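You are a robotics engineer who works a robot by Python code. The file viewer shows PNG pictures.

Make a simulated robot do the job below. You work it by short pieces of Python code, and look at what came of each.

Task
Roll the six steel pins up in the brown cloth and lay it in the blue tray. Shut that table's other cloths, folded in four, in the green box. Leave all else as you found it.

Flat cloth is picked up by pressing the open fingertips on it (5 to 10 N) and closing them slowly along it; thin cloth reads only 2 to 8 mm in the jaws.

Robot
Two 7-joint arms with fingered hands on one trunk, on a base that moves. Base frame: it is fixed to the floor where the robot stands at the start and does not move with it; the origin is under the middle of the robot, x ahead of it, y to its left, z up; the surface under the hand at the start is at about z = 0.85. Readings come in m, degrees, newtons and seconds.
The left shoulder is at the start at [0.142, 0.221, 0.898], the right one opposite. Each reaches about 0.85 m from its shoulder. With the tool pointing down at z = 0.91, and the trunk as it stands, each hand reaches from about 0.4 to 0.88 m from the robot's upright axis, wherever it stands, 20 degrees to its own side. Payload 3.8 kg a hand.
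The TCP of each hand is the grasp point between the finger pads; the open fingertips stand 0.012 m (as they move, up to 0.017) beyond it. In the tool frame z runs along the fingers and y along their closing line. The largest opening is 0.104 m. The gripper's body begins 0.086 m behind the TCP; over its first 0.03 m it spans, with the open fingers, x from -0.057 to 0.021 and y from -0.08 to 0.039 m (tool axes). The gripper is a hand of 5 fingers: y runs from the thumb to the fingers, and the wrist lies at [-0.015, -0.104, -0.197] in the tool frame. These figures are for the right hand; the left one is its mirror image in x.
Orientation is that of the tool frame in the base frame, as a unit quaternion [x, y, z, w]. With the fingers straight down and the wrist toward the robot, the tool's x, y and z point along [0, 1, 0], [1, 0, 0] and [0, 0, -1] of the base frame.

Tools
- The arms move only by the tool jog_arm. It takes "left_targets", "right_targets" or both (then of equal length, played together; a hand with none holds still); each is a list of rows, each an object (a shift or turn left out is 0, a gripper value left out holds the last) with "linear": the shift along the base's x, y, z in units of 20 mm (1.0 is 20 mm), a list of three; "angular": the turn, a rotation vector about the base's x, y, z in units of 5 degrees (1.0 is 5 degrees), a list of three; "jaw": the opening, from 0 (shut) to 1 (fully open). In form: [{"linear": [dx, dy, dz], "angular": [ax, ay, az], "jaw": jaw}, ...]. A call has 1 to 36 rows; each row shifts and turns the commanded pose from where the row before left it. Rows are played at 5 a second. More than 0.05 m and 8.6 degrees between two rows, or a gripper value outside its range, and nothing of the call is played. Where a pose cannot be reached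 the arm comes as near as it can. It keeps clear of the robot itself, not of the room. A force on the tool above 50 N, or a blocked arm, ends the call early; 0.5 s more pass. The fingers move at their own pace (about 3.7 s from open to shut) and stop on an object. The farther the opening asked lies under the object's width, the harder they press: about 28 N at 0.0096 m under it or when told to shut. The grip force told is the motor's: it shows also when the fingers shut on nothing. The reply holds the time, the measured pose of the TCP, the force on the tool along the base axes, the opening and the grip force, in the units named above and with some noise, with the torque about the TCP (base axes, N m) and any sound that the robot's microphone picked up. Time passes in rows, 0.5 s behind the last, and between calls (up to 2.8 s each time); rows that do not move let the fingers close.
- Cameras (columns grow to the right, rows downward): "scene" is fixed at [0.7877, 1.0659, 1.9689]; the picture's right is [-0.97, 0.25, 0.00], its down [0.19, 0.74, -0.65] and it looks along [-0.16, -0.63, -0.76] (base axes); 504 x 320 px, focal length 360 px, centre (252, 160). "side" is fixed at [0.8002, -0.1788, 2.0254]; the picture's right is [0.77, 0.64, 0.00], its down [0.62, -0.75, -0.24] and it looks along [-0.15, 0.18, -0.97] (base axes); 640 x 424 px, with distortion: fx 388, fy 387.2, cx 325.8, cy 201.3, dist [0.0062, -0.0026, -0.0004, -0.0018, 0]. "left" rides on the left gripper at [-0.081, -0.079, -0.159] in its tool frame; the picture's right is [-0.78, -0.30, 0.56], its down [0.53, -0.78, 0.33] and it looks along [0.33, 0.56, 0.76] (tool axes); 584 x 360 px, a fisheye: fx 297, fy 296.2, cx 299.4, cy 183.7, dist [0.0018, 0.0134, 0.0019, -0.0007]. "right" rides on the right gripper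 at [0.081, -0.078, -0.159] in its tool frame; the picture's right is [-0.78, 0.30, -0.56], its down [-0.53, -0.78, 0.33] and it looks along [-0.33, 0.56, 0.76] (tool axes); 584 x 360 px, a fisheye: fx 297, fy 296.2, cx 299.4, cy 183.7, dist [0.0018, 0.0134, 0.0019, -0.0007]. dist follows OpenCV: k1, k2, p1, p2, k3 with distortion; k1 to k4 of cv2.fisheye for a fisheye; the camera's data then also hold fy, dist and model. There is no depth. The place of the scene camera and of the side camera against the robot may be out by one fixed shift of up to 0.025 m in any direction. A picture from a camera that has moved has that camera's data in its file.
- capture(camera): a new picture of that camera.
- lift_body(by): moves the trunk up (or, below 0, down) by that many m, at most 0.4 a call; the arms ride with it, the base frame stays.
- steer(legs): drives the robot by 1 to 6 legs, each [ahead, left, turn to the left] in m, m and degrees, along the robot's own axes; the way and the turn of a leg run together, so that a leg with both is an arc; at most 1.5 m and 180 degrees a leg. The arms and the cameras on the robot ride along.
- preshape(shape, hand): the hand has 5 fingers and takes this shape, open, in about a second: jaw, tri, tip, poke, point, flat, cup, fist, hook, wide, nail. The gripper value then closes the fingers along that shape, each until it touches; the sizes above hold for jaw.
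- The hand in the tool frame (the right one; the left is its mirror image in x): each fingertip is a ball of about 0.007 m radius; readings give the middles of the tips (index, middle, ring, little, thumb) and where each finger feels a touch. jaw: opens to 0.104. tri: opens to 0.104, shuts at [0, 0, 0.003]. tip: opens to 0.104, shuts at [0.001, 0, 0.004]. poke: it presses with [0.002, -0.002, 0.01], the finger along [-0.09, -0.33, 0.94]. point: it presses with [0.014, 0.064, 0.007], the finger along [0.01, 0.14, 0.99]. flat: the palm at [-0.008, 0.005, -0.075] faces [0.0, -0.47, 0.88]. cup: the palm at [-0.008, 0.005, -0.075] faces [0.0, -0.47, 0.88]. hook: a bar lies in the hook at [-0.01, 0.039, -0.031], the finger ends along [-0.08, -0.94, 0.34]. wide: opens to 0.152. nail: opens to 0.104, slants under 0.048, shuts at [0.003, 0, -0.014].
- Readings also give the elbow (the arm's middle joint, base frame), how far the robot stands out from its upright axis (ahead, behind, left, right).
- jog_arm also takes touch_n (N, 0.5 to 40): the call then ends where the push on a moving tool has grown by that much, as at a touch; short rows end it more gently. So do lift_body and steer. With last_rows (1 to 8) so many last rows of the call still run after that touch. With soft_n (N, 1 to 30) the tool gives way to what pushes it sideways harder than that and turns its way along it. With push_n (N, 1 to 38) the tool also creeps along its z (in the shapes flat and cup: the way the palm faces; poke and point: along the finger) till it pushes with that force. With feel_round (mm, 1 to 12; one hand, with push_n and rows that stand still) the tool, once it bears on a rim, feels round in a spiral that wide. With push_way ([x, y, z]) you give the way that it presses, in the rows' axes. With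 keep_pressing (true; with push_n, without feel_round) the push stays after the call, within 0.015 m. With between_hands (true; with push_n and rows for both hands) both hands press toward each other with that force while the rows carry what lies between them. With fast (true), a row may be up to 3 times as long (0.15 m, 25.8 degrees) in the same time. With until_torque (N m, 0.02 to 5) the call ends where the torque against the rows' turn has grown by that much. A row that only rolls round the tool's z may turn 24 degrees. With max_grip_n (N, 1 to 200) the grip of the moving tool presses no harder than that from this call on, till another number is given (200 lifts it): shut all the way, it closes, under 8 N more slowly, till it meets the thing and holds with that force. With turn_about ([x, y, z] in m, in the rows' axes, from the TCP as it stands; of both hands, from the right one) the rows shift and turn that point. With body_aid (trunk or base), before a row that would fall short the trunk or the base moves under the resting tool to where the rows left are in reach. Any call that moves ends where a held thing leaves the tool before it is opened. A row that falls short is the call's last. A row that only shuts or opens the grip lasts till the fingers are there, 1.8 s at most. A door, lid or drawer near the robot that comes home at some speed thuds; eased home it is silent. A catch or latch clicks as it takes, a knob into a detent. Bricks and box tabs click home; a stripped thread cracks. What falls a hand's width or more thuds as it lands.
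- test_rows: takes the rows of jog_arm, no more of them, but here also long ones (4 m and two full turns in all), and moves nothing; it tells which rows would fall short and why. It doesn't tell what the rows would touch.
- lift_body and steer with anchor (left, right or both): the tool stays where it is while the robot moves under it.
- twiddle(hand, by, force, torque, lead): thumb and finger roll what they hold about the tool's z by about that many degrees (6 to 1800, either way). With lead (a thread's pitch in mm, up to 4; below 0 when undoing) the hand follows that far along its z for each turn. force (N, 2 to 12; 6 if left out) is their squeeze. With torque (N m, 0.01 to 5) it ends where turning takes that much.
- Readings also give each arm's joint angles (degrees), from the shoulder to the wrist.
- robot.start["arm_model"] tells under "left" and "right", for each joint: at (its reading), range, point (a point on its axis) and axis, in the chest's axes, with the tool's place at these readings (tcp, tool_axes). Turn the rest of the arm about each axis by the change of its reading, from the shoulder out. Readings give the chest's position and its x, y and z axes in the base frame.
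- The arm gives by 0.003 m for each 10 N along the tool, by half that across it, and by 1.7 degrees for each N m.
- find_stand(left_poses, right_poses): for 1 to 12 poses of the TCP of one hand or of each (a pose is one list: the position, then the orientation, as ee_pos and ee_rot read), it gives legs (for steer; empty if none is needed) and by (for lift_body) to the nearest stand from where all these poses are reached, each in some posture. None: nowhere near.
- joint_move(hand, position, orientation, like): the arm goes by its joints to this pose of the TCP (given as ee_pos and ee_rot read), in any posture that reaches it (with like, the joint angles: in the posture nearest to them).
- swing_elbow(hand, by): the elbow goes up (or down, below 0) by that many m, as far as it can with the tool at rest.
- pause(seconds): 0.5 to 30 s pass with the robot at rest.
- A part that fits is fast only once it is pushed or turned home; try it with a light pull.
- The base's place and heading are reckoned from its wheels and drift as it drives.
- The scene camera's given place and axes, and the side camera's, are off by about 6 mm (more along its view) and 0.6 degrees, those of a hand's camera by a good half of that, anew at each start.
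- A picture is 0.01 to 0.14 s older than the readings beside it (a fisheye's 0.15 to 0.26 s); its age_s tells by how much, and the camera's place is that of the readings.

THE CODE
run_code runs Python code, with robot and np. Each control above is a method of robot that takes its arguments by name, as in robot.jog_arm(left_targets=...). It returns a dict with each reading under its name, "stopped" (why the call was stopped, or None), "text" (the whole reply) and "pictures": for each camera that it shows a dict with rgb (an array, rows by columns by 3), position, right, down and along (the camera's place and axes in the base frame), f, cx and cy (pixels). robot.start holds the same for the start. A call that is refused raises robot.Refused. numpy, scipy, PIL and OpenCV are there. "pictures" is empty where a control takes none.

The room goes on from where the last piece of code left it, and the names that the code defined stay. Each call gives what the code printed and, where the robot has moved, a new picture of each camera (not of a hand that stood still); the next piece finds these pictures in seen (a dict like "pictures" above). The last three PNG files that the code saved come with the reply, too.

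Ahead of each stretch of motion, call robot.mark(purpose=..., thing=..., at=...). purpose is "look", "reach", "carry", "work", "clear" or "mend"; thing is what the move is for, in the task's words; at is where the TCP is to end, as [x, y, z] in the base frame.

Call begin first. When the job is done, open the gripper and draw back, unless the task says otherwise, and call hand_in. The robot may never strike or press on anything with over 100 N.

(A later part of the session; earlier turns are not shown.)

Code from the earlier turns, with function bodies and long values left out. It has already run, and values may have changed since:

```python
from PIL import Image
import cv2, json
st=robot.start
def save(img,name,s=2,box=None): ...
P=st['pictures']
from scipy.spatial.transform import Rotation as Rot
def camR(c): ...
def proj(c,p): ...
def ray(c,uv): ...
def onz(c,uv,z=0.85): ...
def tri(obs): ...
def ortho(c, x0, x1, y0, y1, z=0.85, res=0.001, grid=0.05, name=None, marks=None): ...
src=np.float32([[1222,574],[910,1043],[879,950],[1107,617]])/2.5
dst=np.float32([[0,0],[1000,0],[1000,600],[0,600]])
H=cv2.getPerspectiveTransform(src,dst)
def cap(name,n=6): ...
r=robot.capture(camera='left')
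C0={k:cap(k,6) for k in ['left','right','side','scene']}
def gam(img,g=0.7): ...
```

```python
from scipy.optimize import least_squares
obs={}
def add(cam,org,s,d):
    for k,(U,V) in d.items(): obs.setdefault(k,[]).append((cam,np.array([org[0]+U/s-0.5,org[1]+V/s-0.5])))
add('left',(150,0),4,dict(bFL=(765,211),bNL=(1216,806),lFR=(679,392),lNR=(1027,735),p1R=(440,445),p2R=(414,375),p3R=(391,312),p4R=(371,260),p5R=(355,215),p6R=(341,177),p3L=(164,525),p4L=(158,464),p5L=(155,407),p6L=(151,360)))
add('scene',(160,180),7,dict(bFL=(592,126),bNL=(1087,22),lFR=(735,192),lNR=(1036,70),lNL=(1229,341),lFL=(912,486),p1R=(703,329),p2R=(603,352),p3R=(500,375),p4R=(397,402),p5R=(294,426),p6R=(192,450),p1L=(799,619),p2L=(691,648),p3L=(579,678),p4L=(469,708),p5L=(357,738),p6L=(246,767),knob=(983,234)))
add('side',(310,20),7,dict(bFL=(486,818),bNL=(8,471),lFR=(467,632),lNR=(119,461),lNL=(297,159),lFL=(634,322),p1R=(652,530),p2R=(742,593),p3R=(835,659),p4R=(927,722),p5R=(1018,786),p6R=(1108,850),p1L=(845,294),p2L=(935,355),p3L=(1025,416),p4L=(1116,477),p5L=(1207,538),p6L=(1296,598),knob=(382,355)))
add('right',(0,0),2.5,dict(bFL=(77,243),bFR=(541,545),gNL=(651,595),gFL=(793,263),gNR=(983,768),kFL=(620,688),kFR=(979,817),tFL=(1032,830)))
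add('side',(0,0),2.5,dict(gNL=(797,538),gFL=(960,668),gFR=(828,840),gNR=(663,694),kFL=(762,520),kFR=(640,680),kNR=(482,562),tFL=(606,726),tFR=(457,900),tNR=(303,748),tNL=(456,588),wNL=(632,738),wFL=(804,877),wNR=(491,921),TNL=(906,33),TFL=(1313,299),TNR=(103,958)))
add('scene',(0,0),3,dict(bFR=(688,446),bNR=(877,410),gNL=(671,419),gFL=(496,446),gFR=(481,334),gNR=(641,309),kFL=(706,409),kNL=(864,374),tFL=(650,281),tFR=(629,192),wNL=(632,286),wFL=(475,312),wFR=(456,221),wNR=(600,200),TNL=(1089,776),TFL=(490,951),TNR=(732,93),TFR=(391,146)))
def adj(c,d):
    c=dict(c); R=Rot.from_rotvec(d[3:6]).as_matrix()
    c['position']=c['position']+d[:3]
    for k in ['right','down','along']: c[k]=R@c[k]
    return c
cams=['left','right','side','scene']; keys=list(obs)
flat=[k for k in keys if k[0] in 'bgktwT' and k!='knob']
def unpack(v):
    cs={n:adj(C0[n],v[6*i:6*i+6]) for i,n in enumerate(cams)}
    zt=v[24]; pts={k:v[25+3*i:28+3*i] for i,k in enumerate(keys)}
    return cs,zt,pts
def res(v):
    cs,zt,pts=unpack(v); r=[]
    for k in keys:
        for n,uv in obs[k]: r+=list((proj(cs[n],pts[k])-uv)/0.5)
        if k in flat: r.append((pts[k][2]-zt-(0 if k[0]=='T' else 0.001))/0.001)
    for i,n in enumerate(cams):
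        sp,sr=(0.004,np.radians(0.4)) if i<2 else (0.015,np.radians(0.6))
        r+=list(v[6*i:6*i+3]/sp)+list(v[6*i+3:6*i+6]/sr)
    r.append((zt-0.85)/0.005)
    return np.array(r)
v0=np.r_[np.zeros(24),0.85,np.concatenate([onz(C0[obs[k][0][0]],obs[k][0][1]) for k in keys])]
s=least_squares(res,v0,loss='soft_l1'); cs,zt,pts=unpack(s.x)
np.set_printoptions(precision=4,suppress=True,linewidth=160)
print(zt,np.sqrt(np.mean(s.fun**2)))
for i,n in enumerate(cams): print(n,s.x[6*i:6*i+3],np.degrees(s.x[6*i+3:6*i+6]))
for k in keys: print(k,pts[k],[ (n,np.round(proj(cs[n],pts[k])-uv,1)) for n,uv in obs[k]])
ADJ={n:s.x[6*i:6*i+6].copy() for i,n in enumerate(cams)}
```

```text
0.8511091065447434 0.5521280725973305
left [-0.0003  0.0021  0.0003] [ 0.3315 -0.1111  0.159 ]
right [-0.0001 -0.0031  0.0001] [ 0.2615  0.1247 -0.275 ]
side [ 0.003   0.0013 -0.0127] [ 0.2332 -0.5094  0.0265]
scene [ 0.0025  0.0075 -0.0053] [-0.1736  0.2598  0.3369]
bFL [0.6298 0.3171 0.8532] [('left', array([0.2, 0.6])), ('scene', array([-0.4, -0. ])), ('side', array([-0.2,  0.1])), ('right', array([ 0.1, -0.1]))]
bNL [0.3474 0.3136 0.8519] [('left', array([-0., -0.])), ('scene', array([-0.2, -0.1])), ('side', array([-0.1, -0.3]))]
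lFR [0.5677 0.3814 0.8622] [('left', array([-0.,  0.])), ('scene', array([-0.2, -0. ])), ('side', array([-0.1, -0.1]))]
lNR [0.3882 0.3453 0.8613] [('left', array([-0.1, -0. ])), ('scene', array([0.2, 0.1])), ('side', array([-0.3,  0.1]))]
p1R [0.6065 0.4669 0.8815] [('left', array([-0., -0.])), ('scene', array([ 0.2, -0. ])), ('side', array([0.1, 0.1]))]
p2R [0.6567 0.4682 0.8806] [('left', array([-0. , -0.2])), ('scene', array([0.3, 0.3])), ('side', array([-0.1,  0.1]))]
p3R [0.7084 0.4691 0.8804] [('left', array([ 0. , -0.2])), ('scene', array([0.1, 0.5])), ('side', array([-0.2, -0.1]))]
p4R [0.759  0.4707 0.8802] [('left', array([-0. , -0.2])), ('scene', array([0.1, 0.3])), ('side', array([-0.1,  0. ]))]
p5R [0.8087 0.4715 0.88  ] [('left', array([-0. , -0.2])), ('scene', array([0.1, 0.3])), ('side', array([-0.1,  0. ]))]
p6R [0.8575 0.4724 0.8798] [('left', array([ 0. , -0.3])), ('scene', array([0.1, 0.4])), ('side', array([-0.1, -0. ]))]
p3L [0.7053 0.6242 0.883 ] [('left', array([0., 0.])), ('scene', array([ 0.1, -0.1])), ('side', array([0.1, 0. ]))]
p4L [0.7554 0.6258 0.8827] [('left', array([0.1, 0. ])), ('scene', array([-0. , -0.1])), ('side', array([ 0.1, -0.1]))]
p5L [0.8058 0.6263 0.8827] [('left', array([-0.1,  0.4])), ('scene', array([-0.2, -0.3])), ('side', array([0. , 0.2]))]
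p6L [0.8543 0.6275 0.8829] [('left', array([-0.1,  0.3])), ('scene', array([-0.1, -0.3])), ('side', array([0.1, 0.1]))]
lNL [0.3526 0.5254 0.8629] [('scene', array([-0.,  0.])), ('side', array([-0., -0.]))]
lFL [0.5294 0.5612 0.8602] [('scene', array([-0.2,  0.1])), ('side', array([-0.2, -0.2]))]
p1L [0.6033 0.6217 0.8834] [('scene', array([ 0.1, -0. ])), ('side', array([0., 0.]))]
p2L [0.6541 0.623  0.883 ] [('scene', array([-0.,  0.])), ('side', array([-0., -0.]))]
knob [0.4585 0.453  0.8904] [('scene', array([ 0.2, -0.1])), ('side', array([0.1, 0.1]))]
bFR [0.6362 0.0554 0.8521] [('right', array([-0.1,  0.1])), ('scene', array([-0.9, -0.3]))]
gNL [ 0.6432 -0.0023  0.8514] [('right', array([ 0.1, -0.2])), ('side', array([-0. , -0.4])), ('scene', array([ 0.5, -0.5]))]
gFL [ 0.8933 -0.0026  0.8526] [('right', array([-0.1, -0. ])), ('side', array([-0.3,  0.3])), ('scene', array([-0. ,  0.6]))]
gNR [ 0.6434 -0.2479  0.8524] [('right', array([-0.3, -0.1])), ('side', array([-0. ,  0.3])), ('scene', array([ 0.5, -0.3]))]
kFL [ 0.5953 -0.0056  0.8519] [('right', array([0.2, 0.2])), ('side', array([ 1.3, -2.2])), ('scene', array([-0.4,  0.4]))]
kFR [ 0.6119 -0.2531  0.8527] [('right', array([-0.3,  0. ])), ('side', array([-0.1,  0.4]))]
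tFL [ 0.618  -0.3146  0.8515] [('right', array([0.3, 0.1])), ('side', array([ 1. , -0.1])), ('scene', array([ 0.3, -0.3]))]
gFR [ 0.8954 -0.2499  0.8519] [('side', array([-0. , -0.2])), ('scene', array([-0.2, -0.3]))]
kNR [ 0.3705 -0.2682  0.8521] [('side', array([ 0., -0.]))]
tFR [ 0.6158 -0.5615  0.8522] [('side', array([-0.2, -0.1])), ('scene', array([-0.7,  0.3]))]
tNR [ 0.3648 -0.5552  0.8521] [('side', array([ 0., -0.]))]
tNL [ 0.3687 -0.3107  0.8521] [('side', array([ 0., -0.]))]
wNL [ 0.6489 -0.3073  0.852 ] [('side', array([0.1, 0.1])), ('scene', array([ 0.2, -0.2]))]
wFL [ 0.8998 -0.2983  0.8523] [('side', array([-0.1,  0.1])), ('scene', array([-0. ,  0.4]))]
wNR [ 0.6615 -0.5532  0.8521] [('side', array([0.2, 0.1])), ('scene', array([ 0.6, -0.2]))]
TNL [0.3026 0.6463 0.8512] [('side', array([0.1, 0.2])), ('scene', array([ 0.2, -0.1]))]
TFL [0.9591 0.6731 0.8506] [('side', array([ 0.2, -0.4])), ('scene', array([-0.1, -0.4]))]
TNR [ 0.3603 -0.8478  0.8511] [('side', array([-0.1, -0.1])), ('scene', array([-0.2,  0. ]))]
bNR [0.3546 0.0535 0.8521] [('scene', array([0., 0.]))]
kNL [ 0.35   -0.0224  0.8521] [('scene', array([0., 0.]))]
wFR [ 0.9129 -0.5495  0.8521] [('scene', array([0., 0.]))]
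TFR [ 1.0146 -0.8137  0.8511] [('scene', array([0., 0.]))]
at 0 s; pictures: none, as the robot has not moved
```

```python
import time
AM=st['arm_model']
def rodr(a,t):
    a=np.asarray(a,float); a=a/np.linalg.norm(a); K=np.array([[0,-a[2],a[1]],[a[2],0,-a[0]],[-a[1],a[0],0]])
    return np.eye(3)+np.sin(t)*K+(1-np.cos(t))*K@K
def fk(h,q,chest):
    m=AM[h]; R=np.eye(3); t=np.zeros(3); P_=[]; A_=[]
    for i in range(7):
        p=np.array(m['point'][i]); a=np.array(m['axis'][i])
        P_.append(R@p+t); A_.append(R@a)
        Ri=rodr(a,np.radians(q[i]-m['at'][i])); t=R@(p-Ri@p)+t; R=R@Ri
    cp,cR=chest
    return cR@(R@np.array(m['tcp'])+t)+cp, cR@R@np.array(m['tool_axes']).T, np.array(P_)@cR.T+cp, np.array(A_)@cR.T
def chest_of(r): return np.array(r['chest position']),np.array(r['chest axes']).T
def ik(h,p,R,chest,q0,iters=60):
    rg=np.array(AM[h]['range']); q=np.array(q0,float); mid=rg.mean(1); half=(rg[:,1]-rg[:,0])/2
    for it in range(iters):
        tp,tR,Pj,Aj=fk(h,q,chest)
        e=np.r_[p-tp,0.3*Rot.from_matrix(R@tR.T).as_rotvec()]
        J=np.r_[np.cross(Aj,tp-Pj).T,0.3*Aj.T]
        Ji=J.T@np.linalg.inv(J@J.T+1e-4*np.eye(6))
        dq=Ji@e
        if it<iters-10: dq+=(np.eye(7)-Ji@J)@(-0.25*((q-mid)/half)**3)
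        dq=np.degrees(dq); dq*=min(1,20/max(abs(dq).max(),1e-9))
        q=np.clip(q+dq,rg[:,0],rg[:,1])
    tp,tR,Pj,Aj=fk(h,q,chest)
    err=np.linalg.norm(np.r_[p-tp,0.3*Rot.from_matrix(R@tR.T).as_rotvec()])
    return q,err,np.minimum(q-rg[:,0],rg[:,1]-q).min(),Pj[3]
R0=np.array([[0,1,0],[1,0,0],[0,0,-1.]]).T
def ori(yaw=0,pitch=0,roll=0):
    # pitch>0: fingers point away (hand's y rises); roll about the closing line; yaw about the vertical
    return rodr([0,0,1],np.radians(yaw))@rodr([0,1,0],-np.radians(pitch))@rodr([1,0,0],np.radians(roll))@R0
def quat(R): return Rot.from_matrix(R).as_quat()
ch=chest_of(st)
for h in ['left','right']:
    print(fk(h,st[h+'_joint angles'],ch)[0],st[h+'_ee_pos'])
def mkchest(x,y,z,bow): return np.array([x,y,z]),rodr([0,1,0],np.radians(bow))
poses=[('left',[0.605,0.547,0.885],ori()),('left',[0.856,0.55,0.885],ori()),('left',[0.45,0.185,0.865],ori()),('left',[0.38,0.285,0.86],ori()),('right',[0.38,0.085,0.86],ori()),('left',[0.5,0.285,0.88],ori(0,-40)),('left',[0.61,0.285,0.86],ori()),('left',[0.42,0.285,0.88],ori(0,40)),('right',[0.79,0.2,0.89],ori(15))]
qn={'left':[30,30,60,90,60,-60,0],'right':[-30,30,-60,90,-60,60,0]}
for cz,bow,cx in [(0.917,28,0.107),(1.1,20,0.07),(1.2,10,0.05),(1.3,0,0.03)]:
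    print(cz)
    for h,p,R in poses:
        q,e,mg,el=ik(h,np.array(p),R,mkchest(cx,0.2,cz,bow),st[h+'_joint angles'])
        print(h,p,np.round(q),round(e,4),round(mg),el.round(2))
L=[list(p)+list(quat(R)) for h,p,R in poses if h=='left']; Rr=[list(p)+list(quat(R)) for h,p,R in poses if h=='right']
print(robot.find_stand(left_poses=[[float(x) for x in l] for l in L]))
```

```text
[0.3373 0.4093 0.9858] [0.3374, 0.4097, 0.9853]
[0.594  0.031  1.0017] [0.5941, 0.0312, 1.0019]
0.917
left [0.605, 0.547, 0.885] [  7. 111.  41. 105.  96. -69.  29.] 0.0 36 [0.21 0.69 1.  ]
left [0.856, 0.55, 0.885] [-45. 147.  87.   2.  99. -71. -16.] 0.2387 0 [0.39 0.56 0.97]
left [0.45, 0.185, 0.865] [-10. 147.  79. 125.  99. -79.  96.] 0.0465 0 [0.31 0.56 1.1 ]
left [0.38, 0.285, 0.86] [ 16. 133.  66. 144. 112. -73.  90.] 0.0184 0 [0.2  0.62 1.11]
right [0.38, 0.085, 0.86] [138.  56. -63. 144. -84. 105. -88.] 0.0351 0 [ 0.31 -0.25  0.98]
left [0.5, 0.285, 0.88] [-19. 147.  69.  94. 128. -94.  56.] 0.0024 0 [0.34 0.56 1.07]
left [0.61, 0.285, 0.86] [-16. 143.  64. 108.  91. -69.  69.] 0.0 4 [0.32 0.57 1.07]
left [0.42, 0.285, 0.88] [ 24. 128.  63. 144.  72. -81. 117.] 0.2157 0 [0.17 0.64 1.1 ]
right [0.79, 0.2, 0.89] [ 135.    1.  -85.   35.  -96.   72. -160.] 0.0 12 [0.42 0.   0.99]
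1.1
left [0.605, 0.547, 0.885] [-18. 114.  27. 107.  80. -41.  42.] 0.0 33 [0.21 0.68 1.17]
left [0.856, 0.55, 0.885] [-66. 147.  78.   2. 113. -53. -16.] 0.2625 0 [0.37 0.56 1.1 ]
left [0.45, 0.185, 0.865] [-56. 147.  74. 129.  58. -84. 109.] 0.0663 0 [0.36 0.56 1.14]
left [0.38, 0.285, 0.86] [-33. 140.  53. 144.  57. -74. 117.] 0.0825 0 [0.31 0.59 1.22]
right [0.38, 0.085, 0.86] [ 102.   63.  -92.  144. -136.   92.  -87.] 0.1077 0 [ 0.27 -0.27  1.06]
left [0.5, 0.285, 0.88] [-46. 147.  62.  97. 112. -75.  57.] 0.0088 0 [0.35 0.56 1.18]
left [0.61, 0.285, 0.86] [-44. 147.  55. 107.  65. -55.  85.] 0.001 0 [0.35 0.56 1.18]
left [0.42, 0.285, 0.88] [-19.  13. -38. 144. -57. -49.  37.] 0.1084 0 [-0.05  0.47  0.85]
right [0.79, 0.2, 0.89] [ 111.   -0.  -93.   32. -100.   54. -159.] 0.0 13 [0.4  0.01 1.09]
1.2
left [0.605, 0.547, 0.885] [-45. 125.  24.  99.  67. -24.  59.] 0.0 21 [0.25 0.65 1.27]
left [0.856, 0.55, 0.885] [-66. 147.  78.   2. 139. -57. -47.] 0.3693 0 [0.34 0.56 1.25]
left [0.45, 0.185, 0.865] [-66. 147.  60. 123.  44. -76. 117.] 0.1364 0 [0.34 0.56 1.24]
left [0.38, 0.285, 0.86] [  3.  25. -38. 142. -11. -94.  42.] 0.0 2 [0.08 0.53 0.92]
right [0.38, 0.085, 0.86] [  76.   58. -101.  144. -161.   84.  -86.] 0.0038 0 [ 0.25 -0.25  1.11]
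left [0.5, 0.285, 0.88] [-66. 147.  59.  90. 104. -66.  56.] 0.0519 0 [0.34 0.56 1.24]
left [0.61, 0.285, 0.86] [-66. 147.  53.  98.  52. -50.  92.] 0.0565 0 [0.34 0.56 1.24]
left [0.42, 0.285, 0.88] [-43. -18. -22. 136. -33. -10.   5.] 0.0 5 [-0.11  0.32  1.01]
right [0.79, 0.2, 0.89] [  90.   -5.  -97.   22.  -98.   44. -161.] 0.029 11 [0.37 0.03 1.14]
1.3
left [0.605, 0.547, 0.885] [-66. 138.  21.  85.  37. -12.  98.] 0.0924 0 [0.28 0.61 1.37]
left [0.856, 0.55, 0.885] [-66. 147.  47.  27. 143. -25. -13.] 0.4978 0 [0.31 0.56 1.39]
left [0.45, 0.185, 0.865] [ 12.  12. -52. 105. -12. -80.  54.] 0.0 35 [0.15 0.46 1.02]
left [0.38, 0.285, 0.86] [ -9.  27. -40. 125. -13. -75.  50.] 0.0 19 [0.05 0.54 1.03]
right [0.38, 0.085, 0.86] [  67.   49. -118.  127. -164.   73.  -75.] 0.0464 0 [ 0.26 -0.22  1.21]
left [0.5, 0.285, 0.88] [-66. 147.  42.  84. 114. -47.  50.] 0.2122 0 [0.31 0.56 1.38]
left [0.61, 0.285, 0.86] [-66. 147.  38.  92.  39. -38. 114.] 0.2536 0 [0.31 0.56 1.38]
left [0.42, 0.285, 0.88] [-30.  15. -31. 115.  98.  34. -95.] 0.0 29 [-0.05  0.48  1.04]
right [0.79, 0.2, 0.89] [  67.  -11. -102.    5.  -86.   34. -172.] 0.1008 0 [0.33 0.06 1.18]
{'stopped': None, 'text': 'legs: [[0.075, 0.375, 0.0], [0.0, 0.0, -30.0]]\nby: 0.2', 'legs': [[0.075, 0.375, 0.0], [0.0, 0.0, -30.0]], 'by': 0.2, 'pictures': {}}
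at 0 s; pictures: scene, side
```

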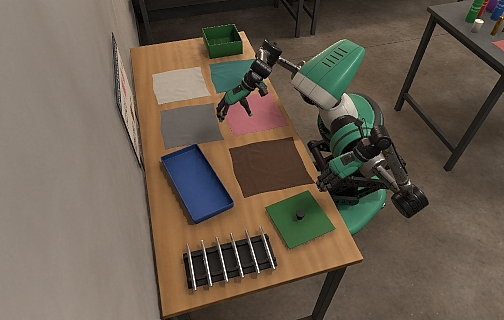

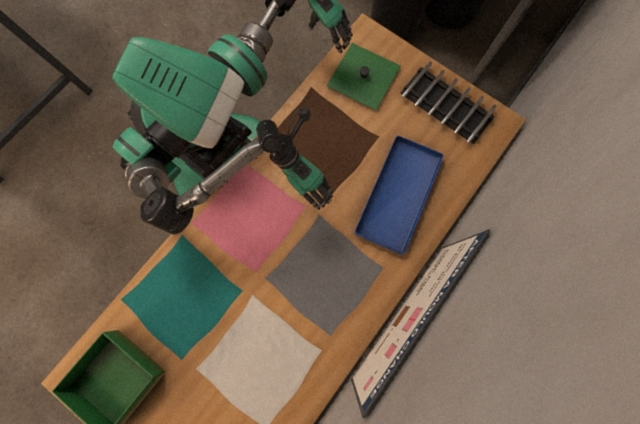

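```python
# batched FK/IK
def brod(a,t):
    K=np.array([[0,-a[2],a[1]],[a[2],0,-a[0]],[-a[1],a[0],0]])/np.linalg.norm(a)
    return np.eye(3)+np.sin(t)[:,None,None]*K+(1-np.cos(t))[:,None,None]*(K@K)
def bfk(h,Q,chest):
    m=AM[h]; n=len(Q); cp,cR=chest; R=np.tile(cR,(n,1,1)); t=np.tile(cp,(n,1)); Pj=[];Aj=[]
    for i in range(7):
        p=np.array(m['point'][i]); a=np.array(m['axis'][i])
        Pj.append(R@p+t); Aj.append(R@a)
        Ri=brod(a,np.radians(Q[:,i]-m['at'][i])); t=np.einsum('nij,nj->ni',R,p-Ri@p)+t; R=R@Ri
    return R@np.array(m['tcp'])+t, R@np.array(m['tool_axes']).T, np.stack(Pj,1), np.stack(Aj,1)
rng=np.random.default_rng(0)
def bik(h,p,R,chest,Q=None,n=120,iters=50):
    rg=np.array(AM[h]['range'])
    if Q is None: Q=rng.uniform(rg[:,0],rg[:,1],(n,7))
    Q=np.array(Q,float)
    for it in range(iters):
        tp,tR,Pj,Aj=bfk(h,Q,chest)
        e=np.c_[p-tp,0.3*Rot.from_matrix(R@tR.transpose(0,2,1)).as_rotvec()]
        J=np.concatenate([np.cross(Aj,tp[:,None]-Pj),0.3*Aj],2).transpose(0,2,1)
        dq=np.degrees((J.transpose(0,2,1)@np.linalg.solve(J@J.transpose(0,2,1)+2e-4*np.eye(6),e[...,None]))[...,0])
        dq*=np.minimum(1,25/np.maximum(abs(dq).max(1),1e-9))[:,None]
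        Q=np.clip(Q+dq,rg[:,0],rg[:,1])
    ok=np.linalg.norm(e,axis=1)<1e-3
    mg=np.minimum(Q-rg[:,0],rg[:,1]-Q).min(1)
    return Q[ok],mg[ok],Pj[ok]
def best(h,p,R,chest,natural=True):
    Q,mg,Pj=bik(h,np.array(p,float),R,chest)
    if natural: 
        k=(Q[:,1]<80)&(Q[:,2]<30 if h=='left' else Q[:,2]<30)&(Pj[:,3,2]>0.93)
        Q,mg,Pj=Q[k],mg[k],Pj[k]
    if not len(Q): return None
    i=mg.argmax(); return Q[i].round(),round(mg[i]),Pj[i,3].round(2)
for cz,bow,cx in [(0.917,28,0.107),(1.1,20,0.07),(1.2,10,0.05),(1.3,0,0.03)]:
    print(cz)
    for h,p,R in poses:
        print(h,p,best(h,p,R,mkchest(cx,0.2,cz,bow)))
```

```text
0.917
left [0.605, 0.547, 0.885] (array([142.,  75., -86., 105.,  85., -82.,  30.]), 28, array([0.23, 0.7 , 0.94]))
left [0.856, 0.55, 0.885] None
left [0.45, 0.185, 0.865] (array([154.,  27., -88., 125., -90.,  92., -83.]), 16, array([0.36, 0.53, 1.06]))
left [0.38, 0.285, 0.86] None
right [0.38, 0.085, 0.86] None
left [0.5, 0.285, 0.88] (array([ 159.,   33., -109.,   94.,  126.,  -95.,   56.]), 11, array([0.34, 0.56, 1.06]))
left [0.61, 0.285, 0.86] (array([ 137.,   41.,  -85.,  108., -105.,   88., -113.]), 27, array([0.37, 0.59, 0.98]))
left [0.42, 0.285, 0.88] None
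right [0.79, 0.2, 0.89] (array([137.,   1., -89.,  35.,  87., -71.,  20.]), 24, array([0.42, 0.  , 0.99]))
1.1
left [0.605, 0.547, 0.885] (array([ 53.,  62., -21., 107.,  55., -76.,  25.]), 37, array([0.21, 0.67, 0.98]))
left [0.856, 0.55, 0.885] None
left [0.45, 0.185, 0.865] (array([ 121.,   25., -103.,  128.,   57.,  -86.,  107.]), 16, array([0.38, 0.52, 1.13]))
left [0.38, 0.285, 0.86] None
right [0.38, 0.085, 0.86] None
left [0.5, 0.285, 0.88] (array([ 123.,   35., -104.,   97.,  102.,  -84.,   59.]), 31, array([0.36, 0.57, 1.14]))
left [0.61, 0.285, 0.86] (array([ 116.,   40., -102.,  107.,   56.,  -69.,   76.]), 37, array([0.35, 0.59, 1.11]))
left [0.42, 0.285, 0.88] None
right [0.79, 0.2, 0.89] (array([109.,  -0., -87.,  31.,  75., -56.,  21.]), 23, array([0.4 , 0.01, 1.08]))
1.2
left [0.605, 0.547, 0.885] (array([ 34.,  55., -23.,  99.,  46., -65.,  23.]), 45, array([0.19, 0.65, 1.04]))
left [0.856, 0.55, 0.885] None
left [0.45, 0.185, 0.865] (array([ 83.,  27., -99., 120.,  32., -88.,  98.]), 24, array([0.35, 0.53, 1.11]))
left [0.38, 0.285, 0.86] (array([ 25.,  42., -56., 142.,   3., -95.,  66.]), 2, array([0.17, 0.6 , 0.97]))
right [0.38, 0.085, 0.86] None
left [0.5, 0.285, 0.88] (array([ 104.,   31., -110.,   89.,  -84.,   73., -123.]), 37, array([0.35, 0.55, 1.2 ]))
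left [0.61, 0.285, 0.86] (array([ 79.,  37., -86.,  97.,  37., -68.,  70.]), 47, array([0.32, 0.57, 1.1 ]))
left [0.42, 0.285, 0.88] (array([ -30.,    9.,  -29.,  136.,  115.,   33., -125.]), 8, array([-0.08,  0.45,  0.95]))
right [0.79, 0.2, 0.89] None
1.3
left [0.605, 0.547, 0.885] (array([ 23.,  46., -29.,  83.,  39., -52.,  18.]), 61, array([0.18, 0.62, 1.11]))
left [0.856, 0.55, 0.885] None
left [0.45, 0.185, 0.865] (array([ 51.,  25., -92., 105.,  14., -80.,  90.]), 35, array([0.29, 0.52, 1.13]))
left [0.38, 0.285, 0.86] (array([  4.,  38., -54., 125.,  -7., -77.,  64.]), 19, array([0.11, 0.58, 1.06]))
right [0.38, 0.085, 0.86] (array([  55.,   52., -105.,  127.,    6.,  -73.,   97.]), 17, array([ 0.23, -0.23,  1.18]))
left [0.5, 0.285, 0.88] (array([  74.,   25., -100.,   74.,   83.,  -71.,   51.]), 44, array([0.33, 0.52, 1.22]))
left [0.61, 0.285, 0.86] (array([ 61.,  29., -90.,  80.,  30., -55.,  72.]), 52, array([0.31, 0.54, 1.17]))
left [0.42, 0.285, 0.88] (array([-29.,  16., -31., 115., -82., -35.,  85.]), 29, array([-0.05,  0.49,  1.04]))
right [0.79, 0.2, 0.89] None
at 0 s; pictures: none, as the robot has not moved
```

```python
t0=time.time()
def best2(h,p,R,chest,n=60):
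    Q,mg,Pj=bik(h,np.array(p,float),R,chest,n=n,iters=35)
    k=(Q[:,1]<80)&(Q[:,2]<30)&(Pj[:,3,2]>0.95)
    return int(mg[k].max()) if k.any() else -1
for cz in [1.05,1.15,1.25,1.33]:
  ch_=mkchest(-0.04,0,cz,10)
  for dy,pitch in [(0.0,0),(0.0,20),(-0.12,0),(-0.12,-35),(-0.12,35),(-0.28,0),(-0.28,20)]:
    print(cz,dy,pitch,[best2('left',[dx,0.221+dy,0.87],ori(0,pitch),ch_) for dx in np.arange(0.25,0.85,0.05)])
print(np.arange(0.25,0.85,0.05),time.time()-t0)
```

```text
1.05 0.0 0 [-1, -1, -1, 9, 20, 32, 44, 47, 40, 41, -1, -1]
1.05 0.0 20 [-1, -1, -1, -1, 7, 18, 29, 41, 55, 61, 48, -1]
1.05 -0.12 0 [-1, -1, 3, 13, 24, 34, 45, 49, 46, 31, -1, -1]
1.05 -0.12 -35 [10, 20, 31, 34, 31, 33, 31, -1, -1, -1, -1, -1]
1.05 -0.12 35 [-1, -1, -1, -1, 6, 16, 26, 38, 50, 53, 42, 26]
1.05 -0.28 0 [11, 16, 24, 32, 37, 35, 33, 27, 16, -1, -1, -1]
1.05 -0.28 20 [5, 9, 15, 22, 30, 37, 37, 31, 29, 19, -1, -1]
1.15 0.0 0 [-1, -1, 1, 11, 22, 33, 46, 58, 59, 39, -1, -1]
1.15 0.0 20 [-1, -1, -1, 3, 12, 22, 33, 46, 60, 59, 41, -1]
1.15 -0.12 0 [-1, -1, 5, 15, 25, 36, 46, 53, 44, 29, -1, -1]
1.15 -0.12 -35 [10, 20, 31, 31, 36, 36, 36, -1, -1, -1, -1, -1]
1.15 -0.12 35 [-1, -1, 0, 7, 15, 24, 34, 45, 56, 49, 38, -1]
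1.15 -0.28 0 [12, 18, 25, 33, 26, 37, 33, 26, 14, -1, -1, -1]
1.15 -0.28 20 [6, 14, 20, 23, 32, 34, 37, 28, 26, 15, -1, -1]
1.25 0.0 0 [-1, 2, 10, 20, 30, 41, 53, 63, 50, 14, -1, -1]
1.25 0.0 20 [-1, 2, 8, 15, 24, 33, 44, 56, 58, 51, -1, -1]
1.25 -0.12 0 [0, 6, 14, 23, 33, 44, 52, 49, 39, -1, -1, -1]
1.25 -0.12 -35 [17, 27, 37, 43, 43, 40, 32, -1, -1, -1, -1, -1]
1.25 -0.12 35 [9, 12, 16, 22, 29, 37, 47, 55, 49, 39, -1, -1]
1.25 -0.28 0 [21, 24, 29, 35, 37, 33, 29, 21, -1, -1, -1, -1]
1.25 -0.28 20 [22, 26, 29, 33, 35, 25, 33, 28, 20, -1, -1, -1]
1.33 0.0 0 [9, 15, 22, 30, 40, 51, 64, 57, 37, -1, -1, -1]
1.33 0.0 20 [13, 17, 22, 29, 36, 46, 56, 63, 54, 26, -1, -1]
1.33 -0.12 0 [13, 18, 25, 34, 43, 54, 51, 41, 29, -1, -1, -1]
1.33 -0.12 -35 [27, 36, 45, 46, 48, 39, -1, -1, -1, -1, -1, -1]
1.33 -0.12 35 [25, 28, 32, 37, 44, 52, 52, 48, 40, 14, -1, -1]
1.33 -0.28 0 [30, 30, 34, 38, 35, 30, 24, 10, -1, -1, -1, -1]
1.33 -0.28 20 [35, 34, 36, 36, 36, 33, 28, 20, -1, -1, -1, -1]
[0.25 0.3  0.35 0.4  0.45 0.5  0.55 0.6  0.65 0.7  0.75 0.8 ] 14.768168687820435
at 0 s; pictures: none, as the robot has not moved
```

```python
S={'r':st}
def upd(r,show=True):
    S['r']=r
    if show: print(r['text'])
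    return r
robot.mark(purpose='reach',thing='steel pins',at=[0.605,0.547,0.885])
r=upd(robot.lift_body(by=0.3))
```

```text
time: 4.6
left_ee_pos: [0.338, 0.4101, 1.2842]
left_ee_rot: [0.709, 0.705, -0.001, -0.006]
left_force: [-0.2, -0.1, 0.3]
left_ft_torque: [0.02, 0.0, 0.01]
left_width: 0.1036
left_grasp_force: 0.1
left_shape: jaw
left_fingertips: [[-0.0063, 0.058, 0.0028], [0.0105, 0.0595, 0.0034], [0.0279, 0.0597, 0.0], [0.0426, 0.0569, -0.0194], [-0.0004, -0.0592, 0.0017]]
left_joint angles: [-11.9, 83.2, 64.7, 117.2, 92.2, -103.7, 21.1]
left_elbow: [0.035, 0.5141, 1.2371]
right_ee_pos: [0.5953, 0.0314, 1.3007]
right_ee_rot: [0.706, 0.708, 0.001, -0.001]
right_force: [-0.2, 0.3, 0.1]
right_ft_torque: [-0.04, -0.02, -0.02]
right_width: 0.1036
right_grasp_force: 0.0
right_shape: jaw
right_fingertips: [[0.006, 0.0578, 0.0038], [-0.0114, 0.0589, 0.0044], [-0.0279, 0.0592, 0.0005], [-0.0441, 0.057, -0.0192], [-0.0004, -0.0586, 0.0018]]
right_joint angles: [120.4, 4.6, -88.7, 54.3, -97.8, 84.8, -130.1]
right_elbow: [0.284, -0.2149, 1.3849]
trunk travel left (down, up): [-0.321, 0.135]
robot x, y, heading: [-0.0016, 0.001, -0.1]
stands out: [0.67, 0.32, 0.58, 0.3]
chest position: [-0.015, 0.0001, 1.25]
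chest axes: [[0.9987, -0.0001, -0.0503], [0.0001, 1.0, -0.0001], [0.0503, 0.0001, 0.9987]]
at 5 s; pictures: scene, right, left, side
```

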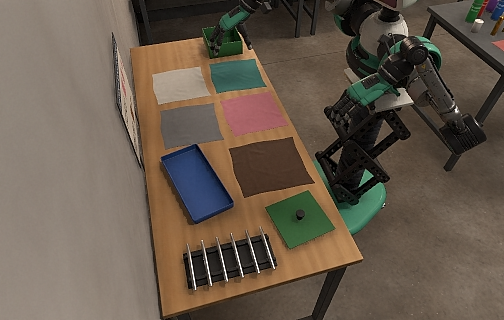

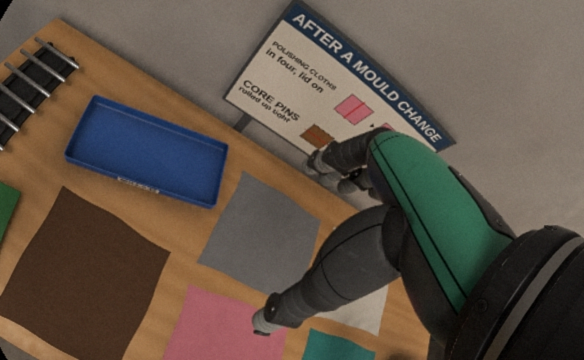

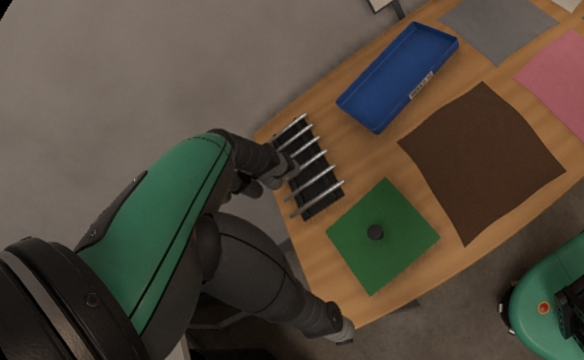

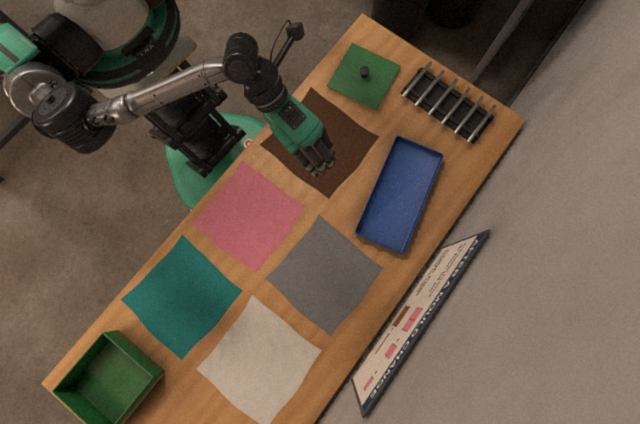

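```python
def capA(n,k=4): 
    c=cap(n,k); return adj(c,ADJ[n]) if n in('side','scene') else c
C1={k:capA(k) for k in ['left','right','side','scene']}
save(gam(C1['scene']['rgb'],0.55),'scene.png',4.2,(250,0,504,320))
save(gam(C1['side']['rgb'],0.55),'side.png',5,(60,20,340,230))
save(gam(C1['left']['rgb'],0.6),'left.png',4,(230,0,584,360))
```

```text
at 5 s; pictures: scene.png, side.png, left.png
```

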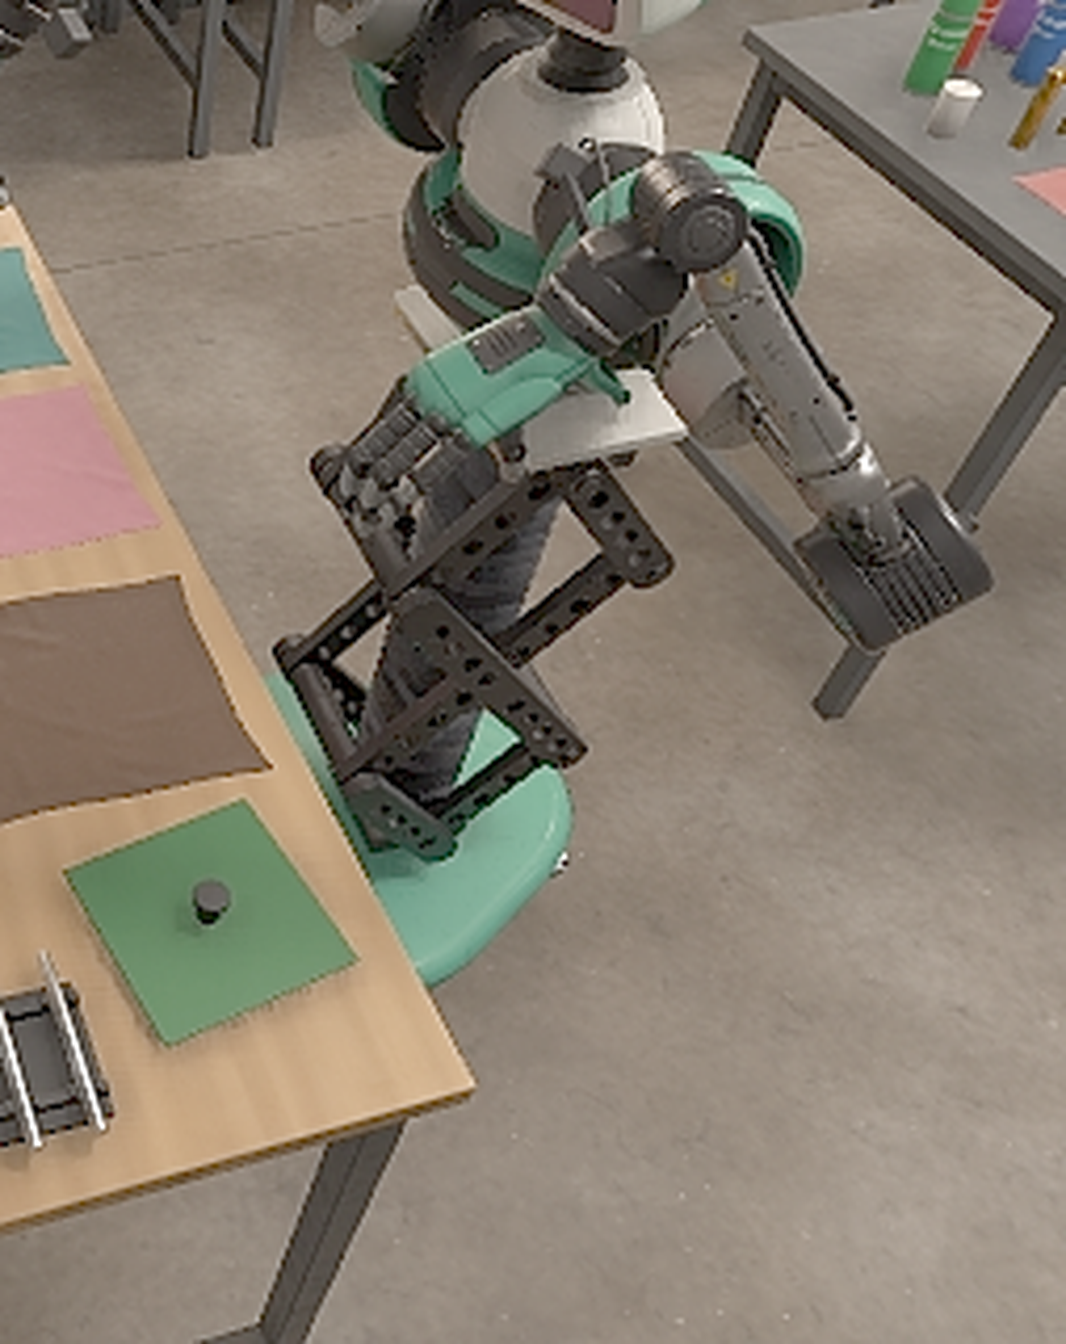

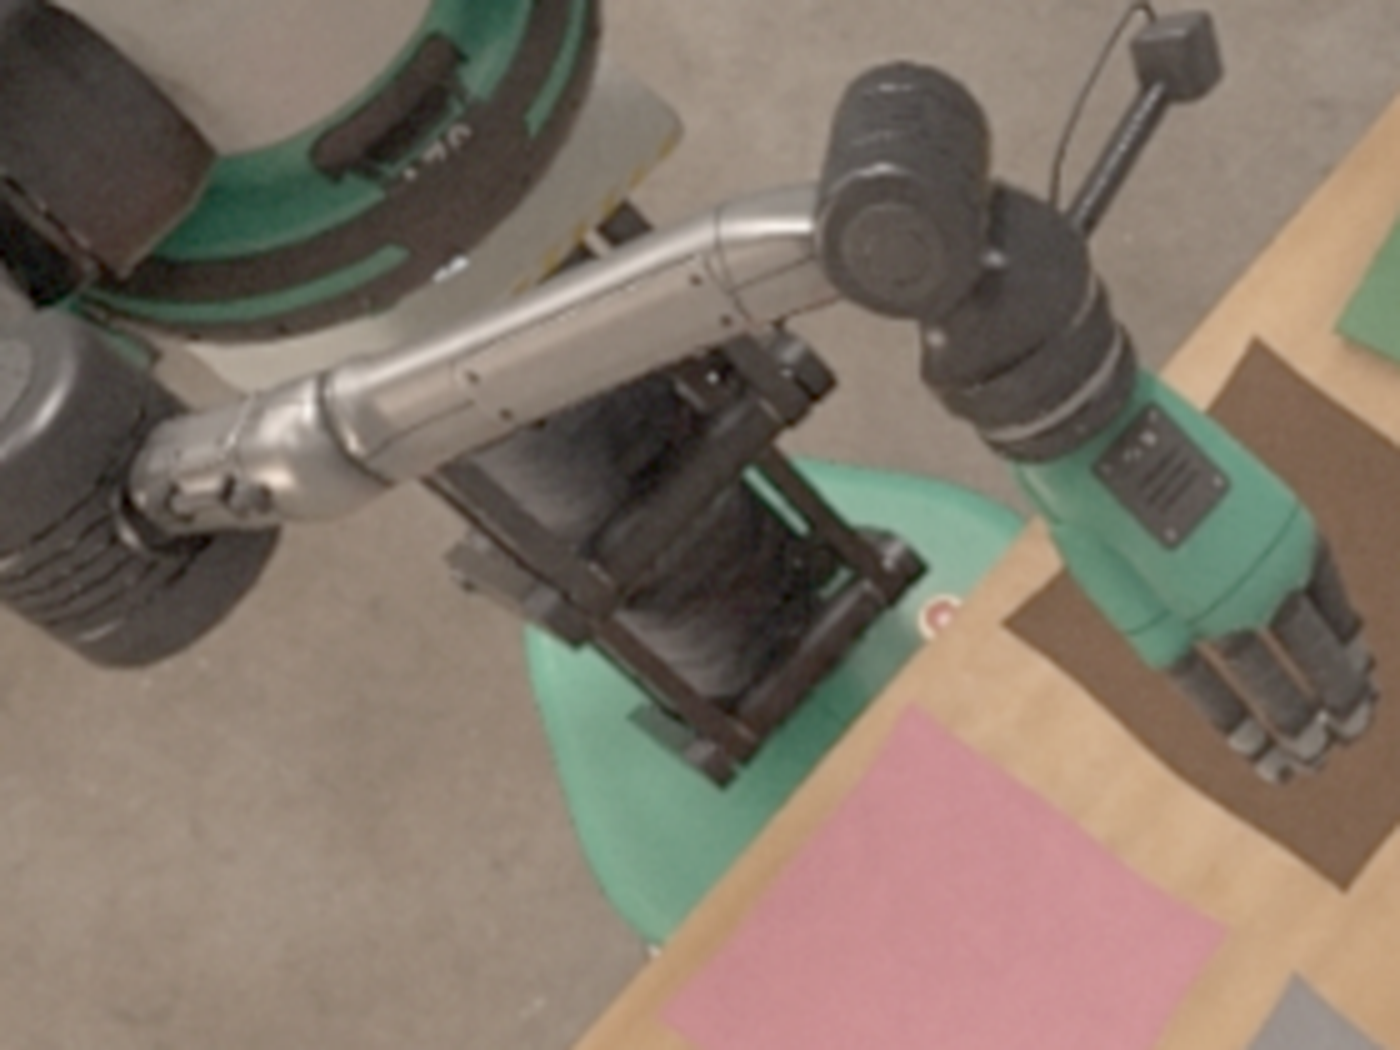

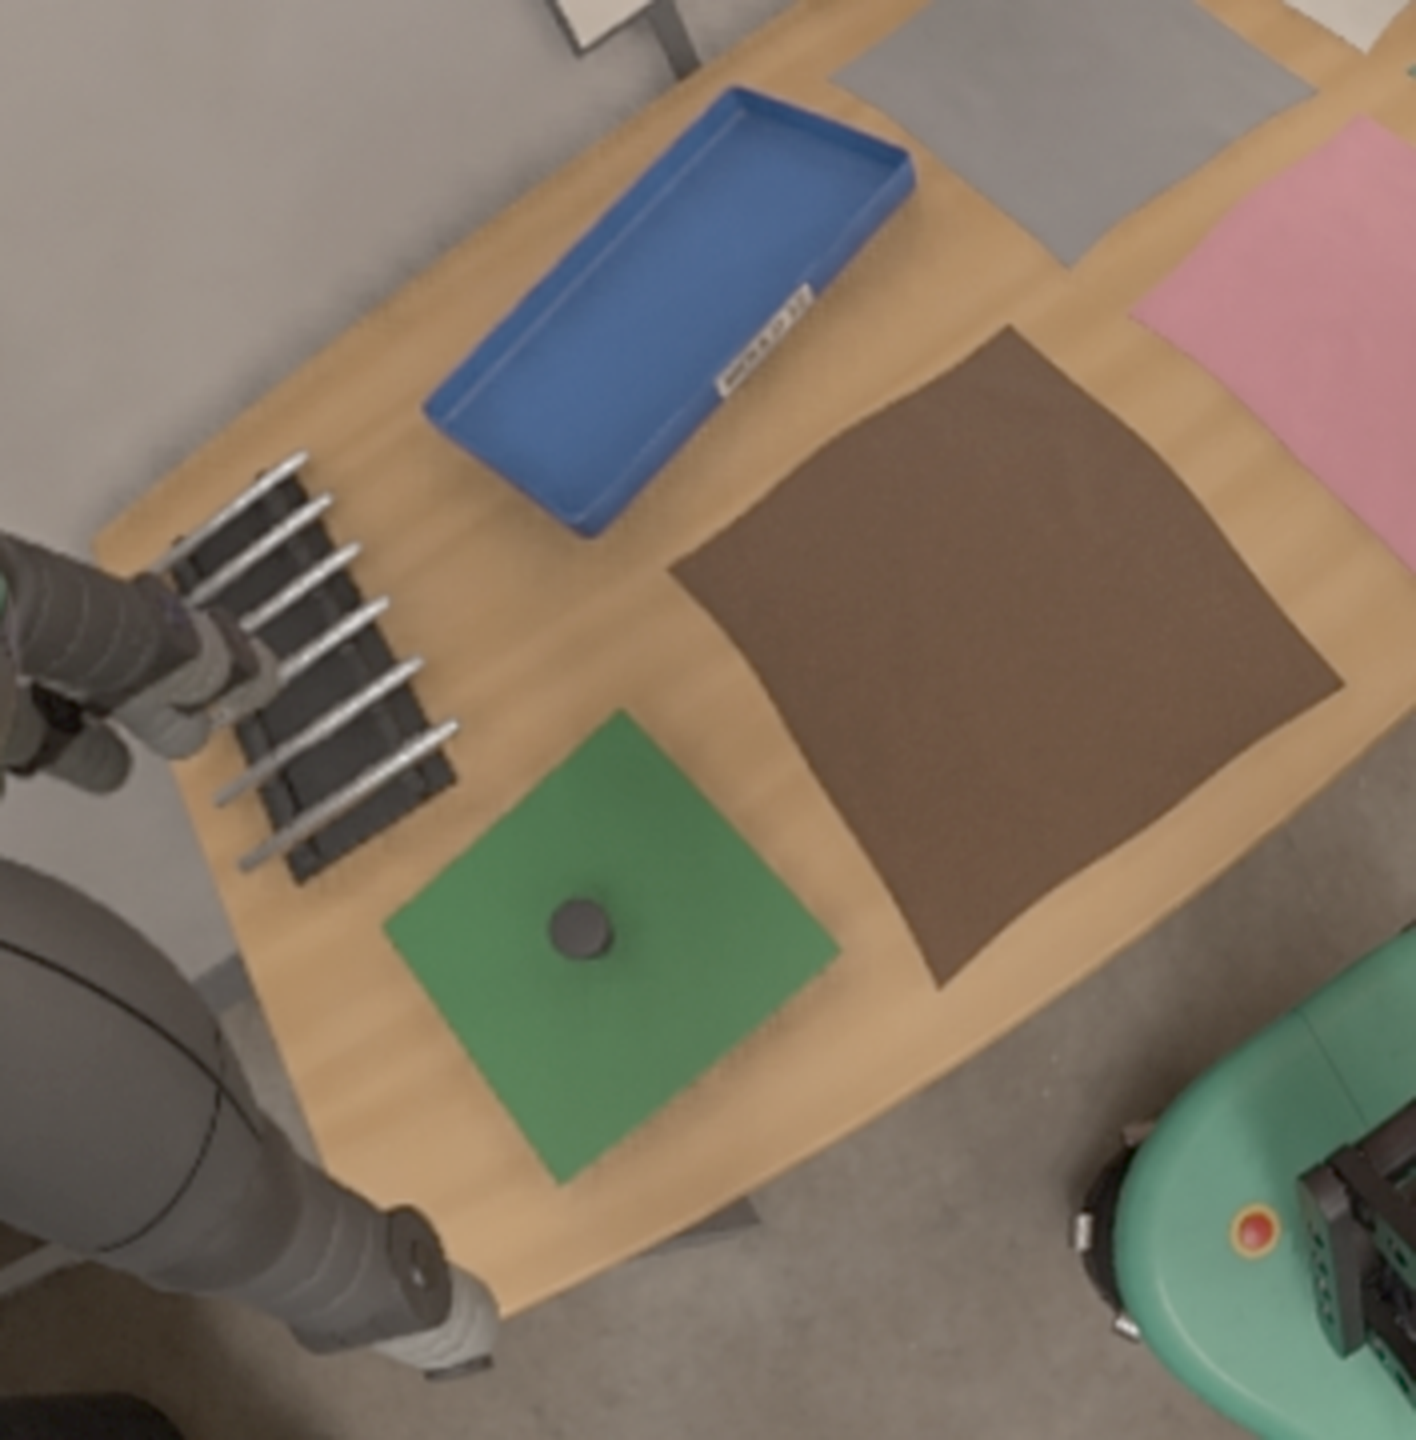

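```python
def px(org,s,U,V): return np.array([org[0]+U/s-0.5,org[1]+V/s-0.5])
sc=lambda U,V:(C1['scene'],px((250,0),4.2,U,V)); sd=lambda U,V:(C1['side'],px((60,20),5,U,V)); lf=lambda U,V:(C1['left'],px((230,0),4,U,V))
print('upper R',tri([sc(322,465),sd(600,610)])); print('upper L',tri([sc(400,585),sd(810,370)]))
print('lower R',tri([sc(290,655),sd(725,765)])); print('lower L',tri([sc(345,775),sd(905,565)]))
print('plate FL',tri([sc(530,470),sd(680,125)]))
print('leg',onz(*lf(760,1220),0),onz(*lf(748,1195),0),'wheel',onz(*lf(1075,1230),0.08), onz(*lf(1115,1240),0.25))
for k,(U,V) in dict(bFL=(667,570),bNL=(940,990),bFR=(1010,323),bNR=(1345,686),gNL=(1070,269),gFL=(828,78),gNR=(1320,92),kFL=(1128,316),kFR=(1362,112),lFR=(621,708),lNR=(842,950),lNL=(562,1186),lFL=(382,926),knob=(580,929),p1R=(453,726),p1L=(242,865),p2R=(418,664),p2L=(218,801),p6R=(302,457),p3R=(384,603),p4R=(355,549),p5R=(326,500)).items():
    print(k,pts[k],onz(*lf(U,V),pts[k][2])-pts[k])
```

```text
upper R (array([ 0.1329, -0.0992,  0.8211]), [array([-0.5,  0.3]), array([-0.6, -0.6])])
upper L (array([0.1309, 0.1106, 0.8373]), [array([-0.1,  0.1]), array([-0.2, -0.2])])
lower R (array([ 0.1162, -0.1092,  0.4811]), [array([-0.5,  0.3]), array([-0.6, -0.5])])
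lower L (array([0.1293, 0.1099, 0.5114]), [array([ 0.4, -0.1]), array([0.4, 0.3])])
plate FL (array([0.05  , 0.1398, 0.9995]), [array([-1.3,  0.8]), array([-1.4, -1.6])])
leg [0.3281 0.6203 0.    ] [0.3622 0.6208 0.    ] wheel [0.1464 0.3001 0.08  ] [0.1329 0.2746 0.25  ]
bFL [0.6298 0.3171 0.8532] [-0.0052  0.0083  0.    ]
bNL [0.3474 0.3136 0.8519] [-0.0036  0.0062  0.    ]
bFR [0.6362 0.0554 0.8521] [-0.0074  0.013   0.    ]
bNR [0.3546 0.0535 0.8521] [-0.0036  0.0102  0.    ]
gNL [ 0.6432 -0.0023  0.8514] [-0.0077  0.0152  0.    ]
gFL [ 0.8933 -0.0026  0.8526] [-0.014   0.0165  0.    ]
gNR [ 0.6434 -0.2479  0.8524] [-0.0107  0.0252  0.    ]
kFL [ 0.5953 -0.0056  0.8519] [-0.0081  0.0159  0.    ]
kFR [ 0.6119 -0.2531  0.8527] [-0.0088  0.023   0.    ]
lFR [0.5677 0.3814 0.8622] [-0.0052  0.0075  0.    ]
lNR [0.3882 0.3453 0.8613] [-0.0035  0.0064  0.    ]
lNL [0.3526 0.5254 0.8629] [-0.0047  0.005   0.    ]
lFL [0.5294 0.5612 0.8602] [-0.0007  0.0083  0.    ]
knob [0.4585 0.453  0.8904] [-0.0029  0.0056  0.    ]
p1R [0.6065 0.4669 0.8815] [-0.005   0.0073  0.    ]
p1L [0.6033 0.6217 0.8834] [-0.0021  0.0082  0.    ]
p2R [0.6567 0.4682 0.8806] [-0.0057  0.0085  0.    ]
p2L [0.6541 0.623  0.883 ] [-0.0036  0.0082  0.    ]
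p6R [0.8575 0.4724 0.8798] [-0.0065  0.0111  0.    ]
p3R [0.7084 0.4691 0.8804] [-0.0052  0.0095  0.    ]
p4R [0.759  0.4707 0.8802] [-0.006  0.009  0.   ]
p5R [0.8087 0.4715 0.88  ] [-0.0052  0.0107  0.    ]
at 5 s; pictures: none, as the robot has not moved
```

```python
save(gam(C1['right']['rgb'],0.6),'right.png',4,(0,0,400,360))
```

```text
at 5 s; pictures: right.png
```

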